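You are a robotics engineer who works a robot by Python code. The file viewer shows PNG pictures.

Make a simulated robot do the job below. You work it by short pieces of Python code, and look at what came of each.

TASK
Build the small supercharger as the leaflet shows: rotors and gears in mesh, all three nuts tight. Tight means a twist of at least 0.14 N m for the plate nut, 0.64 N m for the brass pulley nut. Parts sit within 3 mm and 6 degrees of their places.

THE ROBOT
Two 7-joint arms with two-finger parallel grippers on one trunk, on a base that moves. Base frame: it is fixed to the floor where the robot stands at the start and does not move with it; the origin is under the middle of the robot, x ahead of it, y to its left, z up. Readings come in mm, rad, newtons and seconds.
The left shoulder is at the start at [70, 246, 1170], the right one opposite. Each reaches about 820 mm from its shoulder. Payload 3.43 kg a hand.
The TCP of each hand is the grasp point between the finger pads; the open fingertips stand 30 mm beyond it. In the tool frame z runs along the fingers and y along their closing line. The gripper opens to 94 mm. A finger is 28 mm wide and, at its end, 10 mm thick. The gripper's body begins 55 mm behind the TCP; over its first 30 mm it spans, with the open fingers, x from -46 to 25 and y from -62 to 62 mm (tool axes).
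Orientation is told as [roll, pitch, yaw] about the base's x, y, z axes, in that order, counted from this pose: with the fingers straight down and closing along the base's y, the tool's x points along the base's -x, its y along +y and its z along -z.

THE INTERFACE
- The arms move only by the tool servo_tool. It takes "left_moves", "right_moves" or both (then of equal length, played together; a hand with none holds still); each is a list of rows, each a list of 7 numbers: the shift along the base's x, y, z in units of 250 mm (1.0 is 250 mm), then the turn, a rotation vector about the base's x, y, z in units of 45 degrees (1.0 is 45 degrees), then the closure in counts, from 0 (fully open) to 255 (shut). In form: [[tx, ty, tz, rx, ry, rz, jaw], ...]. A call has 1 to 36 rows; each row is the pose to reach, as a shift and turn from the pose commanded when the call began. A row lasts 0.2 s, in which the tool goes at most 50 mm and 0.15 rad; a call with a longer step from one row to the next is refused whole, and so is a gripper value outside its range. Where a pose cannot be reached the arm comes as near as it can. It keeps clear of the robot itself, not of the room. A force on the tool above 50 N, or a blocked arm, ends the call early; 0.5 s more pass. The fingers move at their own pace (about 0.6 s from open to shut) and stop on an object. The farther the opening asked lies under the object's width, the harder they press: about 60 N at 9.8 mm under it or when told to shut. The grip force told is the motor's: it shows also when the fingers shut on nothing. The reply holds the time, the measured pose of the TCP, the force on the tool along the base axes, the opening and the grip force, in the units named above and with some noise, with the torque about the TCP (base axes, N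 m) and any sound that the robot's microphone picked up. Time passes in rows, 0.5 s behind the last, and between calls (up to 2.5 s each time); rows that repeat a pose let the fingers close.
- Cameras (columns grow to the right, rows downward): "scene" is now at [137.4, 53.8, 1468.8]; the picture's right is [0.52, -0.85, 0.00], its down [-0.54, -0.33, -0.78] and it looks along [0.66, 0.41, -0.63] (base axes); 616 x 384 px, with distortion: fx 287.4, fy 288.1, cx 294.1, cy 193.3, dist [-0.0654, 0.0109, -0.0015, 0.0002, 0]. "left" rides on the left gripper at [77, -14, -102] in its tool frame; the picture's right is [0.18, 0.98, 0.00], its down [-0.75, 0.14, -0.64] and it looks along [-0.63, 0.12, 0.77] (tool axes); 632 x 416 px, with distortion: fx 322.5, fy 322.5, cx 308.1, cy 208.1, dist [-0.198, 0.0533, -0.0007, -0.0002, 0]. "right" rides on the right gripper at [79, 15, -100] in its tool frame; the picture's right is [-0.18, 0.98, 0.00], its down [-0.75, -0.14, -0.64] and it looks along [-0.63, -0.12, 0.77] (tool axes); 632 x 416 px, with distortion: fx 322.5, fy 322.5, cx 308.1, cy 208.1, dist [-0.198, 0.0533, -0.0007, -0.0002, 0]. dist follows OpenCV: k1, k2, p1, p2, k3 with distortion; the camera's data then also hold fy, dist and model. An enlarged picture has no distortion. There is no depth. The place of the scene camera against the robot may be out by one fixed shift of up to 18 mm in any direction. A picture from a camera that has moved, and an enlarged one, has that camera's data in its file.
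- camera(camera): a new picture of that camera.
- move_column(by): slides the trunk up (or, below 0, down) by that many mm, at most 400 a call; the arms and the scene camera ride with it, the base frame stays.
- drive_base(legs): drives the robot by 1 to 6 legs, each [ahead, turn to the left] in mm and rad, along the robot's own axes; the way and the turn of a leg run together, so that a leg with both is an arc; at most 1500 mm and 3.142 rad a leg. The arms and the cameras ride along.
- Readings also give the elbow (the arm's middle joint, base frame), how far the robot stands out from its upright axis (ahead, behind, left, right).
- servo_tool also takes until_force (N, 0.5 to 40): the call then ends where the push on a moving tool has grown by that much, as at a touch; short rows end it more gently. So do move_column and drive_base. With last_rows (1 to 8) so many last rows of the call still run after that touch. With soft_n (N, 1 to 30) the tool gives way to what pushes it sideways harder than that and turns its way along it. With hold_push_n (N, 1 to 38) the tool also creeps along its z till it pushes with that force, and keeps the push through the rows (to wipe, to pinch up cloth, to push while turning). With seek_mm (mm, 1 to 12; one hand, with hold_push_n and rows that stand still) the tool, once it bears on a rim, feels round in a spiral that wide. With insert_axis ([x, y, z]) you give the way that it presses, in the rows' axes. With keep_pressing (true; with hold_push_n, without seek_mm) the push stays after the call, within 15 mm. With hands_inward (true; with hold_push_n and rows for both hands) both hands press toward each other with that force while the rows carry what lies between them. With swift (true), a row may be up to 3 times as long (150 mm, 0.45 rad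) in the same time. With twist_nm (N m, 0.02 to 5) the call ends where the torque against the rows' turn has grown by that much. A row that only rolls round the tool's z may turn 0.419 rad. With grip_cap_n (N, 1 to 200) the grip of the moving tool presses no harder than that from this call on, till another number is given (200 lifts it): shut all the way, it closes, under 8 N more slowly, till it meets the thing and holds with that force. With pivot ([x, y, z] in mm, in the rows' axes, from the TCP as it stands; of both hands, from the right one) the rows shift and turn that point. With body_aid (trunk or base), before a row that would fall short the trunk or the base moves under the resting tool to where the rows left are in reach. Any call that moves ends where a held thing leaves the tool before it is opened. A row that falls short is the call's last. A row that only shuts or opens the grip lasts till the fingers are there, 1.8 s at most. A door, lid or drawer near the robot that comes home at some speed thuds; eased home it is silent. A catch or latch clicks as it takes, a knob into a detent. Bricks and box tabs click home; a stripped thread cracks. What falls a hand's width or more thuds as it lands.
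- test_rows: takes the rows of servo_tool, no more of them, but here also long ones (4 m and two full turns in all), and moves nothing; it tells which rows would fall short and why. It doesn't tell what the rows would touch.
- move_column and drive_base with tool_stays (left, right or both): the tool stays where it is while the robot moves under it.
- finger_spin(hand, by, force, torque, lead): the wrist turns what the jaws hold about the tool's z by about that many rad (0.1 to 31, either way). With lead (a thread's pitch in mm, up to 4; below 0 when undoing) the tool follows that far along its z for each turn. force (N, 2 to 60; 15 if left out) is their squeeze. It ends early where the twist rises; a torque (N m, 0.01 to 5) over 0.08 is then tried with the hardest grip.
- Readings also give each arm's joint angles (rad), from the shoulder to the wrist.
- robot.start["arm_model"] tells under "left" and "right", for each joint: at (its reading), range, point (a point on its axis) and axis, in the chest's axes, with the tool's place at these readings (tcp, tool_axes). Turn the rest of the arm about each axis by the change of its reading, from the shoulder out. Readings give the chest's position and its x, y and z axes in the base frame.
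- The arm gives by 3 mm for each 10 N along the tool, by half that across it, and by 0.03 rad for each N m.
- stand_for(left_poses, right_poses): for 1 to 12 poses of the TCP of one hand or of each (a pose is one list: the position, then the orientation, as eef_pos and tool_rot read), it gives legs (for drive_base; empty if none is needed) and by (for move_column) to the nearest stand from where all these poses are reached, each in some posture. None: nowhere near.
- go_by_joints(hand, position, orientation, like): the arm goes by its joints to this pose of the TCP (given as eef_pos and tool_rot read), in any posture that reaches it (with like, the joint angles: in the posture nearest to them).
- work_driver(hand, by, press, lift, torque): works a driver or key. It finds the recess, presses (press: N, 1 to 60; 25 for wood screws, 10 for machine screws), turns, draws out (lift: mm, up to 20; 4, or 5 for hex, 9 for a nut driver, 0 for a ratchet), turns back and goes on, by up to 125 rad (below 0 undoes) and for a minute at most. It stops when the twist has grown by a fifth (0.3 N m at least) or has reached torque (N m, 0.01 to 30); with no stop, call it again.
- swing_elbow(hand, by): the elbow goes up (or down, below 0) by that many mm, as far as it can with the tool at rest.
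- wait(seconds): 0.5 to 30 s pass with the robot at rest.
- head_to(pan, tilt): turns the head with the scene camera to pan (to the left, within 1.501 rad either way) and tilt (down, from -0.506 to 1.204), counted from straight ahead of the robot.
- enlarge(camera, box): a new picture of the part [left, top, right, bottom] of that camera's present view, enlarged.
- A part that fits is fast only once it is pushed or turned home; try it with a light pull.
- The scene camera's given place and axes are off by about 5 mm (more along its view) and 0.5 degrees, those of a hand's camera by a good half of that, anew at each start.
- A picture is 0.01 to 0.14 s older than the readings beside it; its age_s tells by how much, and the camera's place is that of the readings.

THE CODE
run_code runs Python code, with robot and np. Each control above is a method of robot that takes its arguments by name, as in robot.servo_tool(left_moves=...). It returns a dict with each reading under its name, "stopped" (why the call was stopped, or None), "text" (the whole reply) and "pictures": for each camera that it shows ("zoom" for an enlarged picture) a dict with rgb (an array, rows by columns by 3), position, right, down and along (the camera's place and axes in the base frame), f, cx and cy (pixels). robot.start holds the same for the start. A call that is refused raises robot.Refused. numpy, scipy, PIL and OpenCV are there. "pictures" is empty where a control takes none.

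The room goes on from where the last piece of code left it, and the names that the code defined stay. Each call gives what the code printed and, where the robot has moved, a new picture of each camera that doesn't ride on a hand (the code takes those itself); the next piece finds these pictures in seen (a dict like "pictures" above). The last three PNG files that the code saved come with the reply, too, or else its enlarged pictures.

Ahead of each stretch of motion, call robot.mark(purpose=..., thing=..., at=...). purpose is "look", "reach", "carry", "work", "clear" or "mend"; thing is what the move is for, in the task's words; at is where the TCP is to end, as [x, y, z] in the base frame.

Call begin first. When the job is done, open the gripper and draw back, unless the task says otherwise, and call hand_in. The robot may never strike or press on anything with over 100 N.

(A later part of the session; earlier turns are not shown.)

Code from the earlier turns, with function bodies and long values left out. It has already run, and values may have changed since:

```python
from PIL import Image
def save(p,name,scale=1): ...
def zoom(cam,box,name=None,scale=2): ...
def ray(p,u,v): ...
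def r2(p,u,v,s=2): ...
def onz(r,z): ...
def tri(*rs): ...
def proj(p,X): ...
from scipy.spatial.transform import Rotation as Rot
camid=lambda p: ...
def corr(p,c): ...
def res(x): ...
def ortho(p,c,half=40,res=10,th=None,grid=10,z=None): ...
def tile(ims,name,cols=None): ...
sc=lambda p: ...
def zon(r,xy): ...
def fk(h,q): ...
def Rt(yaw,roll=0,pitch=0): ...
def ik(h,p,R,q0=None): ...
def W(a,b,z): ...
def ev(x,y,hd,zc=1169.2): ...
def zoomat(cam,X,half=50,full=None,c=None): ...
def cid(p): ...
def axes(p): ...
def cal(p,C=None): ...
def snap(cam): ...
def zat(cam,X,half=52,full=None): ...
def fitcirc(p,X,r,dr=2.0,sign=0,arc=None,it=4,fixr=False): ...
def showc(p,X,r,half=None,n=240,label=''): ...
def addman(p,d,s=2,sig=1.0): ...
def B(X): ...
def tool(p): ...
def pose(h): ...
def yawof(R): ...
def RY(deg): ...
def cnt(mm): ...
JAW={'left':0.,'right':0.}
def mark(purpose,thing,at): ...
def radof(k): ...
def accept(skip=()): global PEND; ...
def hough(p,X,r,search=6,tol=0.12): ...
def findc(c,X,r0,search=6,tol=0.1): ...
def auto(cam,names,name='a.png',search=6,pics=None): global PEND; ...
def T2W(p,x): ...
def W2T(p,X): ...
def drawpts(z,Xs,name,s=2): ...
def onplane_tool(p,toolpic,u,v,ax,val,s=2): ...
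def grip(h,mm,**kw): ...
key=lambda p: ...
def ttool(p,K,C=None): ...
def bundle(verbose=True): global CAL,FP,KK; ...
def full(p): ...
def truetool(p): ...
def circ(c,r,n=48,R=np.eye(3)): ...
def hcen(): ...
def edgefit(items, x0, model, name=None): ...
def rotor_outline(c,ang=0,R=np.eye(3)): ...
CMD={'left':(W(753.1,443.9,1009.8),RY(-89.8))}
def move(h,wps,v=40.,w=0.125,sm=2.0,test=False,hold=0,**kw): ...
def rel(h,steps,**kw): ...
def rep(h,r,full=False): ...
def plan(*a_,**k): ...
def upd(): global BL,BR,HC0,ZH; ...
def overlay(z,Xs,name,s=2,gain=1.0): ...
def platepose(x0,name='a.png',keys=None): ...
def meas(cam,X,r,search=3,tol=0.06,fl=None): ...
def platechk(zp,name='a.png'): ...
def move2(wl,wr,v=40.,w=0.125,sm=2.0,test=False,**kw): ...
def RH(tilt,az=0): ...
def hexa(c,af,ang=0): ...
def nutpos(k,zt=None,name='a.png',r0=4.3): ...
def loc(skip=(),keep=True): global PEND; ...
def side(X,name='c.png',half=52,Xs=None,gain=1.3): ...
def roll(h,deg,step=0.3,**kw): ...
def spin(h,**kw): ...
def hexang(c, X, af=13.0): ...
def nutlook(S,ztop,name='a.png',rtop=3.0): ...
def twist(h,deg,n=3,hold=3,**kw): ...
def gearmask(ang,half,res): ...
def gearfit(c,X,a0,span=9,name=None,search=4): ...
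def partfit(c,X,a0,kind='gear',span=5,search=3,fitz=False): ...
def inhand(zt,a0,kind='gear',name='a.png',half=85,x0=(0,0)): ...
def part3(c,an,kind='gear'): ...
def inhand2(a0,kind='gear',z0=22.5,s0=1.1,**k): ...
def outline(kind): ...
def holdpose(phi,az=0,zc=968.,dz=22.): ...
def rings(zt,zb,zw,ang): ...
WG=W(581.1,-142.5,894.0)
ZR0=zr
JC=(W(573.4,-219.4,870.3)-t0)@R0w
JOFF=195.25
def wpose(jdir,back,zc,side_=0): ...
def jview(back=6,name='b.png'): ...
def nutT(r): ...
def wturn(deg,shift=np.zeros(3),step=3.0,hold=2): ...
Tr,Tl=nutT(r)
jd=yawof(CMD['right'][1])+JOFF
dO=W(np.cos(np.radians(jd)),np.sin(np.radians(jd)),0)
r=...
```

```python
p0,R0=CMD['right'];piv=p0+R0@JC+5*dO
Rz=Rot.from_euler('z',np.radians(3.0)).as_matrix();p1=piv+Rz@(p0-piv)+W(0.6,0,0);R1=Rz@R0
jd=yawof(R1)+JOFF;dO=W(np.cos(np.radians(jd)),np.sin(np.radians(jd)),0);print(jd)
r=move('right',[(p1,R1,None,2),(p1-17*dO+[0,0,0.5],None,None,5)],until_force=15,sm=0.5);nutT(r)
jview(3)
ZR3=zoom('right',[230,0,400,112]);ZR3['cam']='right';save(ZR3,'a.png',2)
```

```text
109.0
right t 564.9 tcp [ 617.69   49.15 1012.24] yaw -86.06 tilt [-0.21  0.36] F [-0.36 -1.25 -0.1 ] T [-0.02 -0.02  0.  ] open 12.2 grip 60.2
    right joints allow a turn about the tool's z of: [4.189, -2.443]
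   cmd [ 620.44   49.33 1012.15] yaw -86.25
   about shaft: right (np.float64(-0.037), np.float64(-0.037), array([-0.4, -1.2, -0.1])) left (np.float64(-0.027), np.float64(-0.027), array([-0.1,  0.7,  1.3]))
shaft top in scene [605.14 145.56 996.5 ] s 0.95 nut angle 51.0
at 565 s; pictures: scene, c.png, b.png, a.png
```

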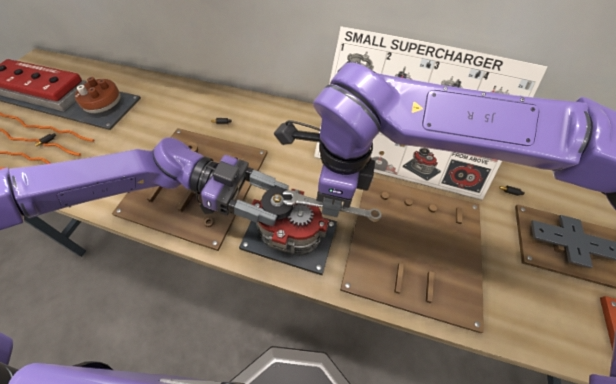

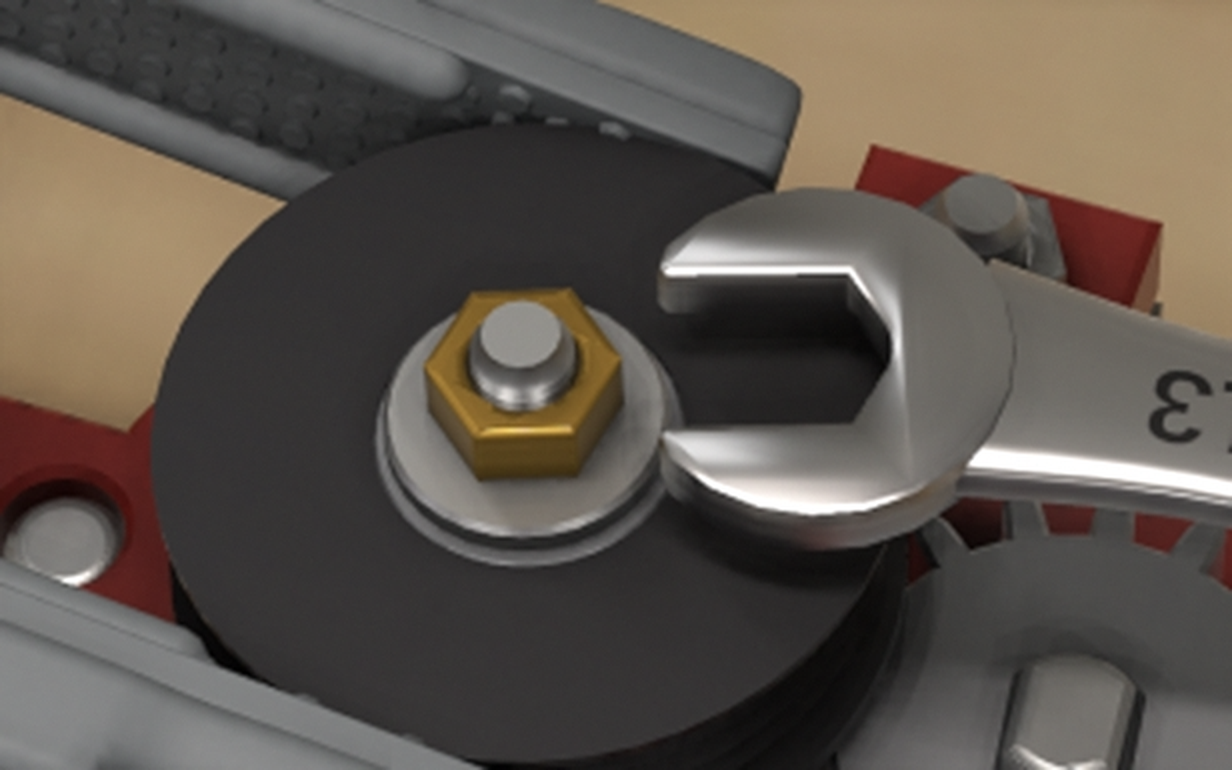

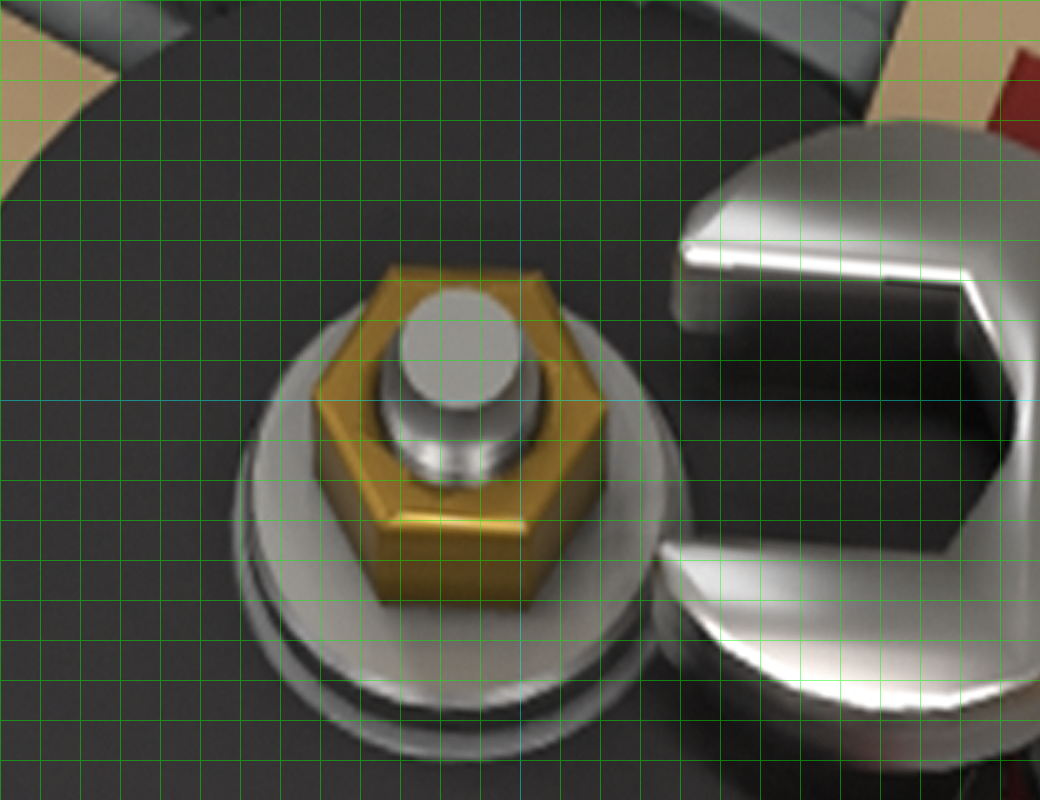

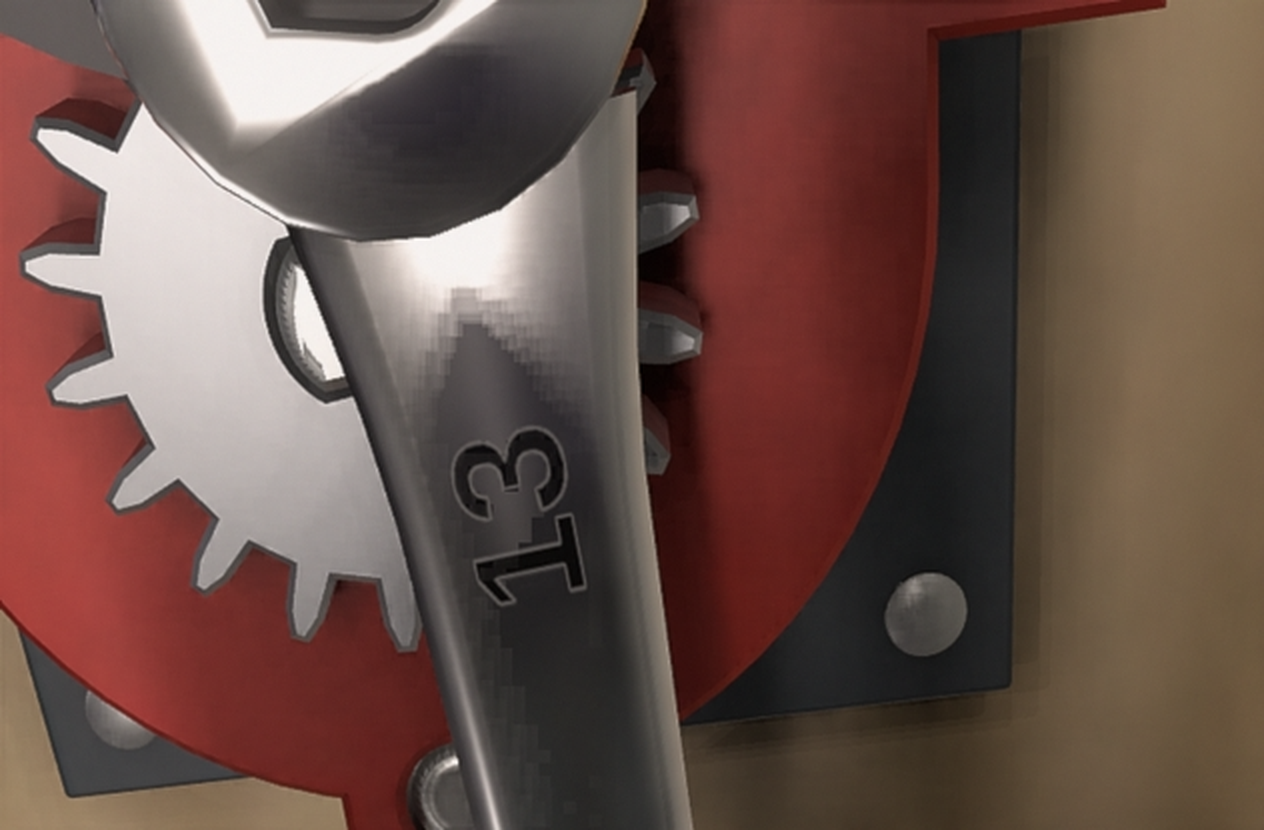

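```python
p0=CMD['right'][0]
mark('carry','wrench (back to its rests)',WG)
wps=[(p0+W(2,-6,16),None,None,12),(W(618,15,1048),RY(252),None),(W(605,-50,1040),RY(190),None),(W(590,-120,985),RY(122),None),(WG+W(0,0,35),RY(81.5),None),(WG+W(0,0,12),None,None,12)]
r=move('right',wps,w=0.14)
ZR4=zoom('right',[230,0,400,112]);ZR4['cam']='right'
fr=snap('right');save(fr,'b.png',1.5)
im1=ortho(cal(ZR4),W(580,-170,870.2),35,8,grid=5);im2=ortho(cal(ZR0),W(580,-170,870.2),35,8,grid=5)
Image.fromarray(np.concatenate([im1,im2],1)).save('a.png')
```

```text
right t 571.3 tcp [ 581.2  -140.82  906.45] yaw 81.81 tilt [-0.02 -0.33] F [ 0.33  1.15 -0.5 ] T [ 0.01 -0.    0.01] open 12.2 grip 59.7
    right joints allow a turn about the tool's z of: [0.524, -5.76]
   cmd [ 581.1 -142.5  906. ] yaw 81.50
at 571 s; pictures: scene, b.png, a.png
```

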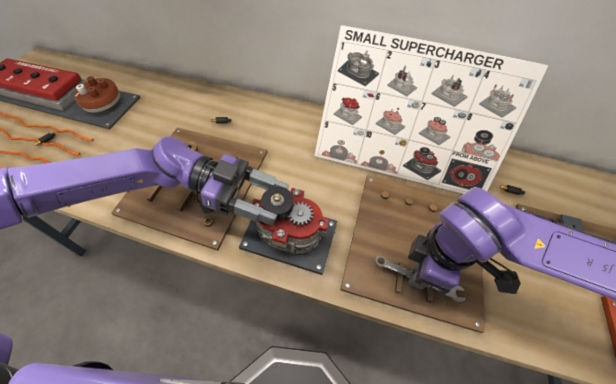

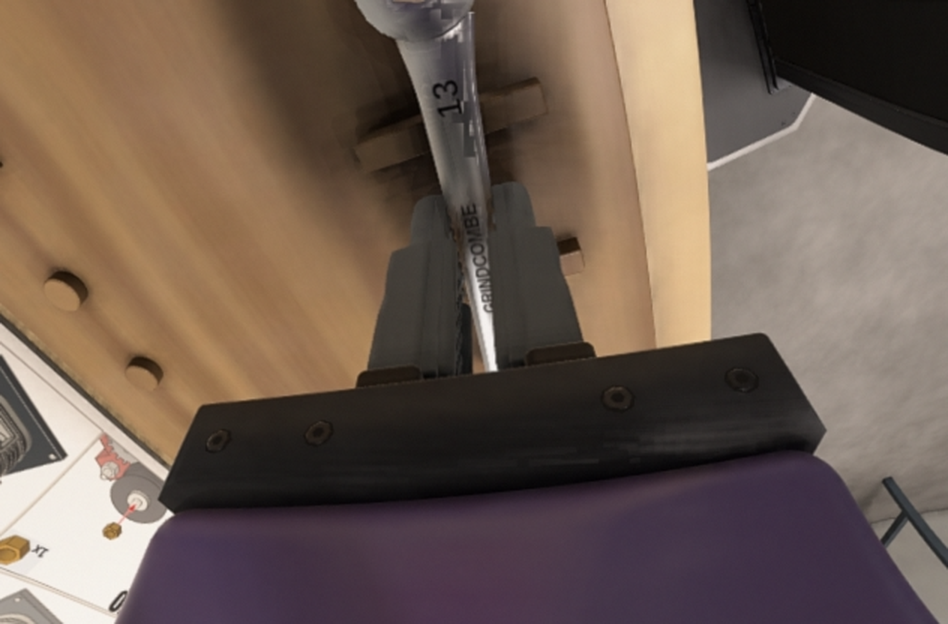

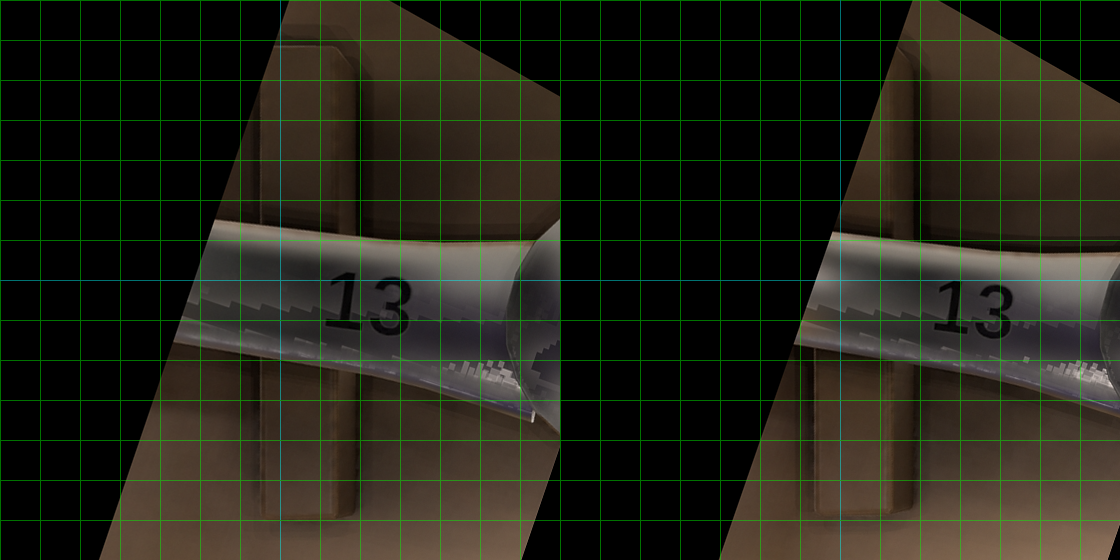

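```python
r=move('right',[(WG+W(-0.4,-3,4),None,None,4),(WG+W(-0.4,-3.2,-2),None,None,2)],until_force=3)
fr=snap('right');save(fr,'b.png',1.5)
```

```text
right t 573.6 tcp [ 580.83 -143.04  893.38] yaw 81.88 tilt [ 0.04 -0.26] F [-0.25 -0.86  1.3 ] T [ 0.02  0.02 -0.02] open 12.2 grip 59.6
    right joints allow a turn about the tool's z of: [0.524, -5.76]
    stopped in row 8 (right hand): the force on the tool changed by as much as was asked; the commanded pose now lies on the row's line, as far along as the tool got
   cmd [ 580.7  -145.65  893.47] yaw 81.50
at 574 s; pictures: scene, b.png
```

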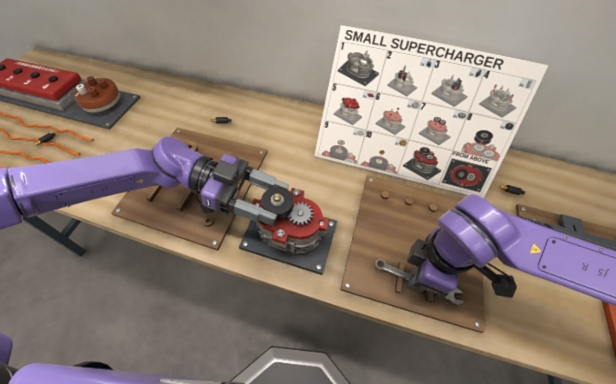

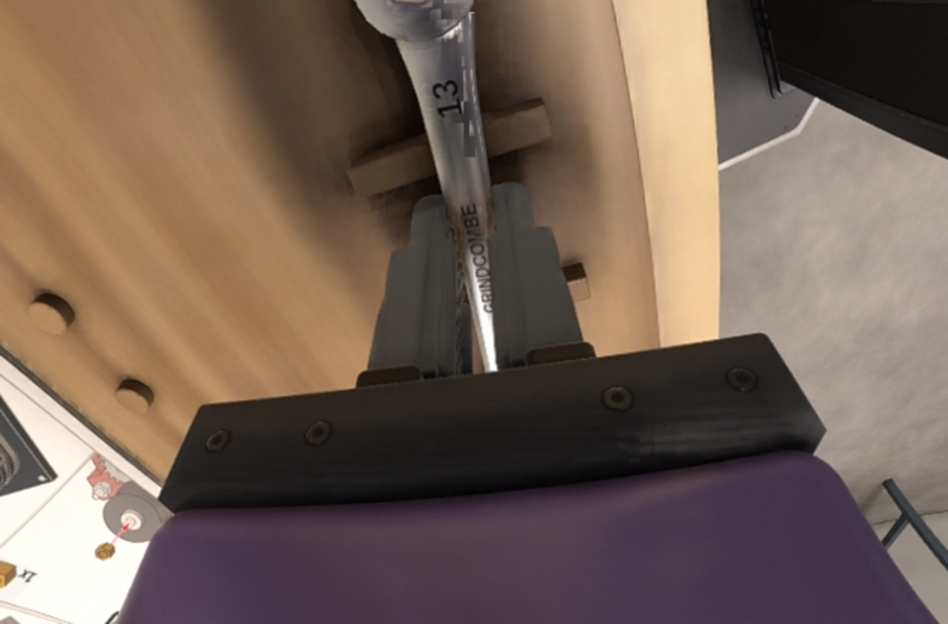

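```python
pr=CMD['right'][0];pl,Rl=CMD['left']
wl=[(pl-Rl[:,2]*55,None,None,20),(pl-Rl[:,2]*120+[0,0,45],None,None)]
wr=[(pr+[0,0,35],None,None,14),(pr+W(-15,0,140),None,cnt(50))]
move('left',wl,test=True);move('right',wr,test=True)
```

```text
7 every row is in reach
8 every row is in reach
at 574 s; pictures: scene
```

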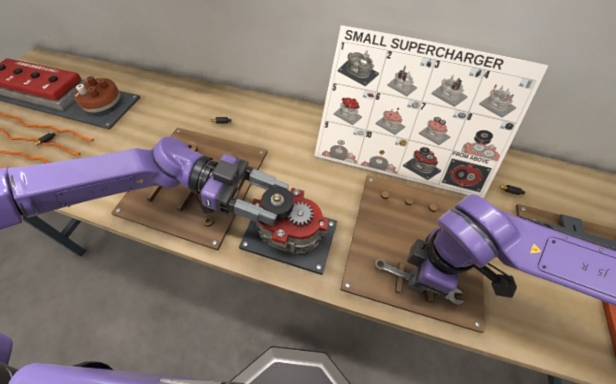

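```python
mark('clear','wrench and pulley',wr[-1][0])
JAW['left']=cnt(72);JAW['right']=cnt(28)
rl,pL,RL,jl=plan(pl,Rl,JAW['left'],wl,40.,0.125,2.0);rr_,pR,RR,jr=plan(pr,CMD['right'][1],JAW['right'],wr,40.,0.125,2.0)
rl=[[0,0,0,0,0,0,round(cnt(72),1)]]*3+rl;rr_=[[0,0,0,0,0,0,round(cnt(28),1)]]*3+rr_
n=max(len(rl),len(rr_));rl+=[rl[-1]]*(n-len(rl));rr_+=[rr_[-1]]*(n-len(rr_))
r=robot.servo_tool(left_moves=rl,right_moves=rr_)
rep('left',r);rep('right',r);CMD['left']=(pL,RL);CMD['right']=(pR,RR);JAW['right']=jr
z=zoom('scene',[232,176,344,280]);z['cam']='scene';save(z,'a.png',2)
z=zoom('scene',[364,240,474,320]);z['cam']='scene';save(z,'b.png',1.5)
fl=snap('left');Image.fromarray(fl['rgb']).rotate(180).resize((948,624)).save('c.png')
```

```text
left t 576.8 tcp [ 606.6   285.08 1038.54] yaw -90.69 tilt [  0.15 -56.38] F [ 0.67 -0.92  0.3 ] T [-0.03  0.02  0.04] open 72.1 grip 0.0
    left joints allow a turn about the tool's z of: [4.014, -2.094]
    right joints allow a turn about the tool's z of: [1.047, -5.411]
right t 576.8 tcp [ 566.41 -144.45 1032.33] yaw 81.83 tilt [-0.23 -0.27] F [-0.6  0.8  0.3] T [0.01 0.04 0.  ] open 50.4 grip 0.1
    left joints allow a turn about the tool's z of: [4.014, -2.094]
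    right joints allow a turn about the tool's z of: [1.047, -5.411]
at 577 s; pictures: scene, a.png, b.png, c.png
```

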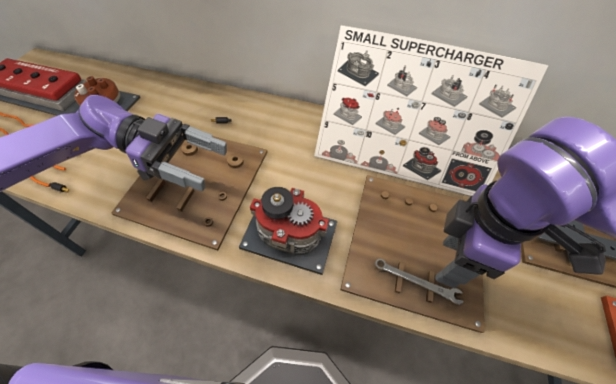

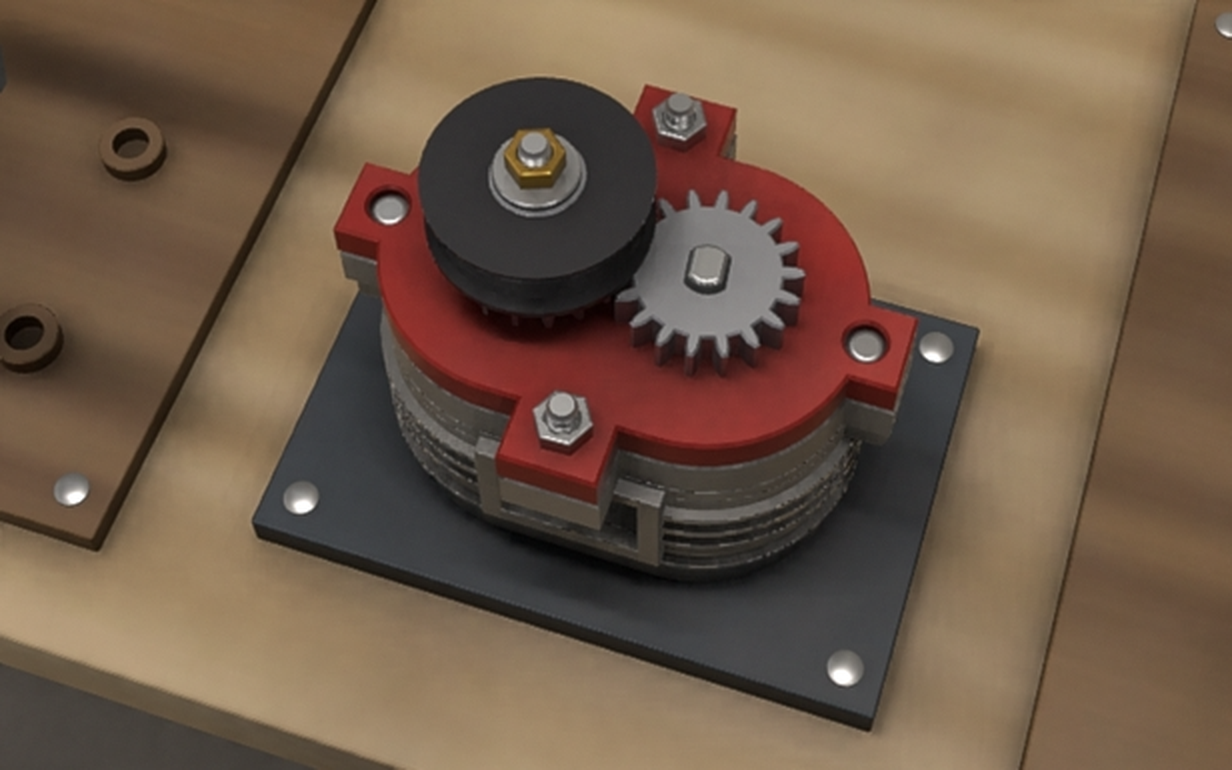

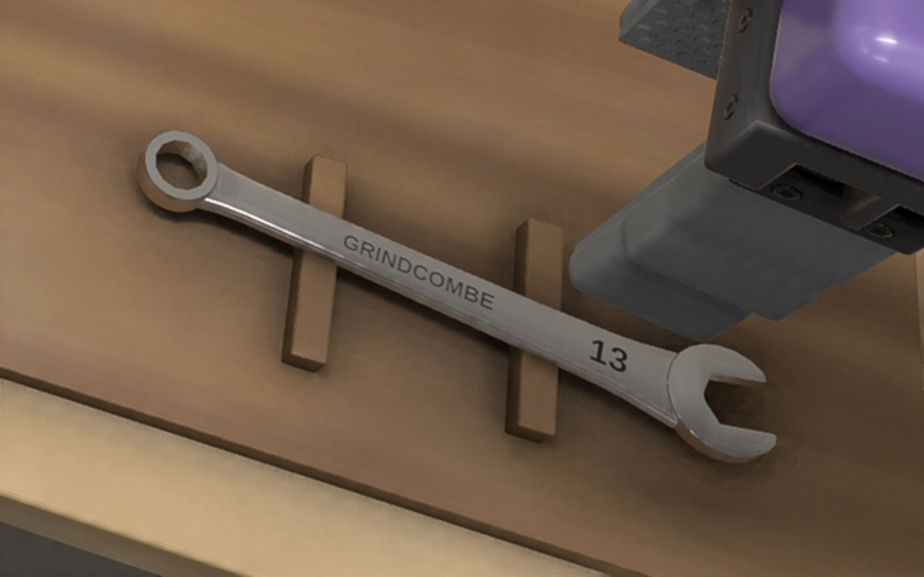

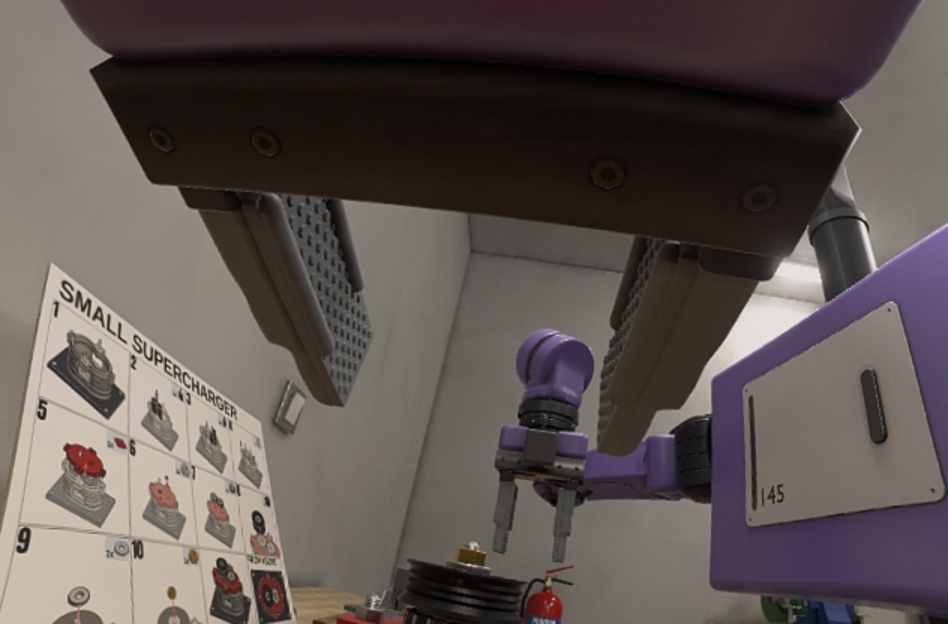

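```python
z=zoom('left',[250,0,400,98]);Image.fromarray(z['rgb']).rotate(180).resize((1264,830),Image.LANCZOS).save('a.png')
z=zoom('scene',[396,130,500,200]);save(z,'b.png',2)
z=zoom('scene',[254,182,320,230]);save(z,'c.png',2)
```

```text
at 577 s; pictures: a.png, b.png, c.png
```

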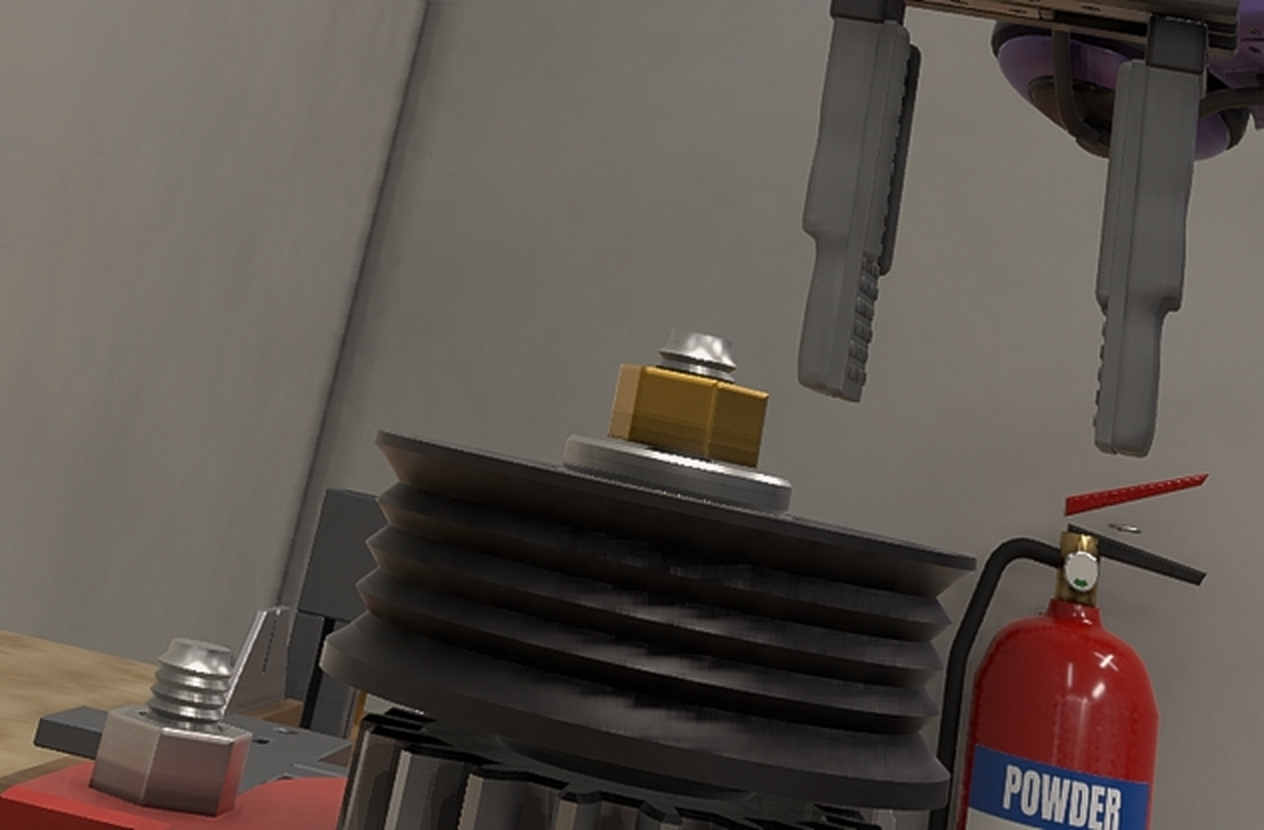

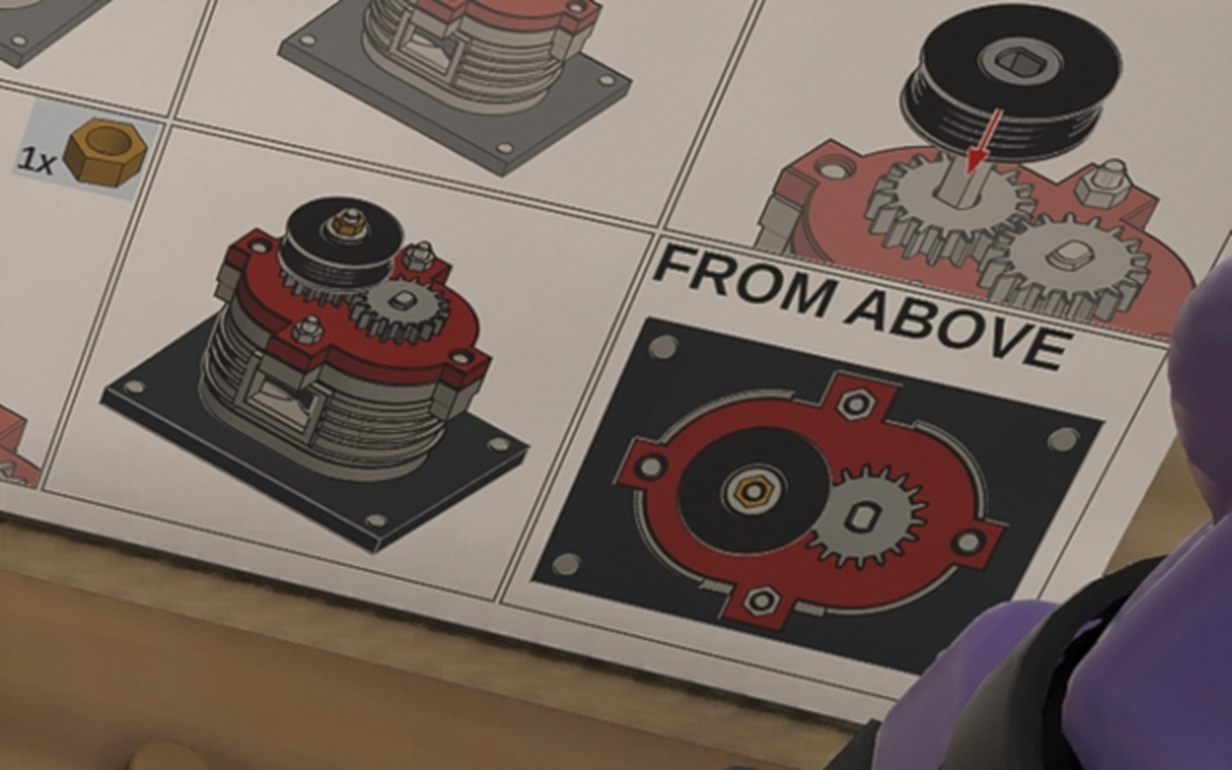

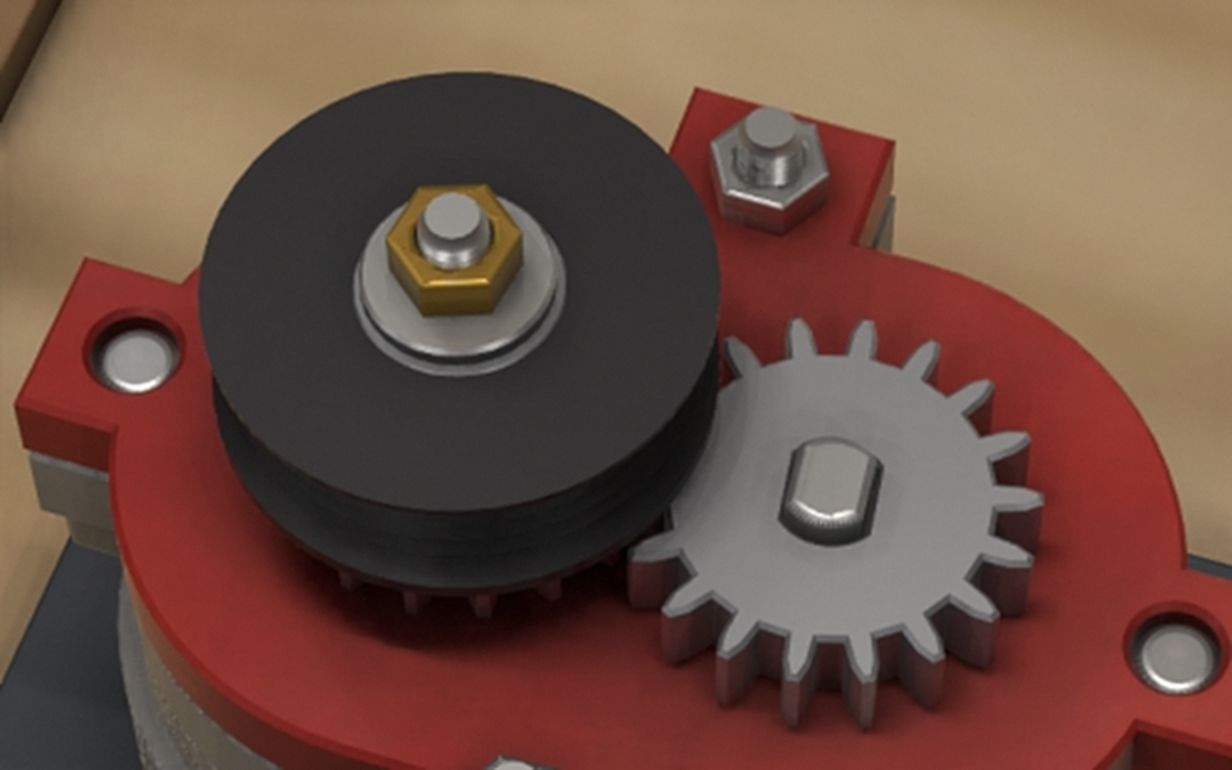

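Request:
hand_in()

```text
Handed in.
```

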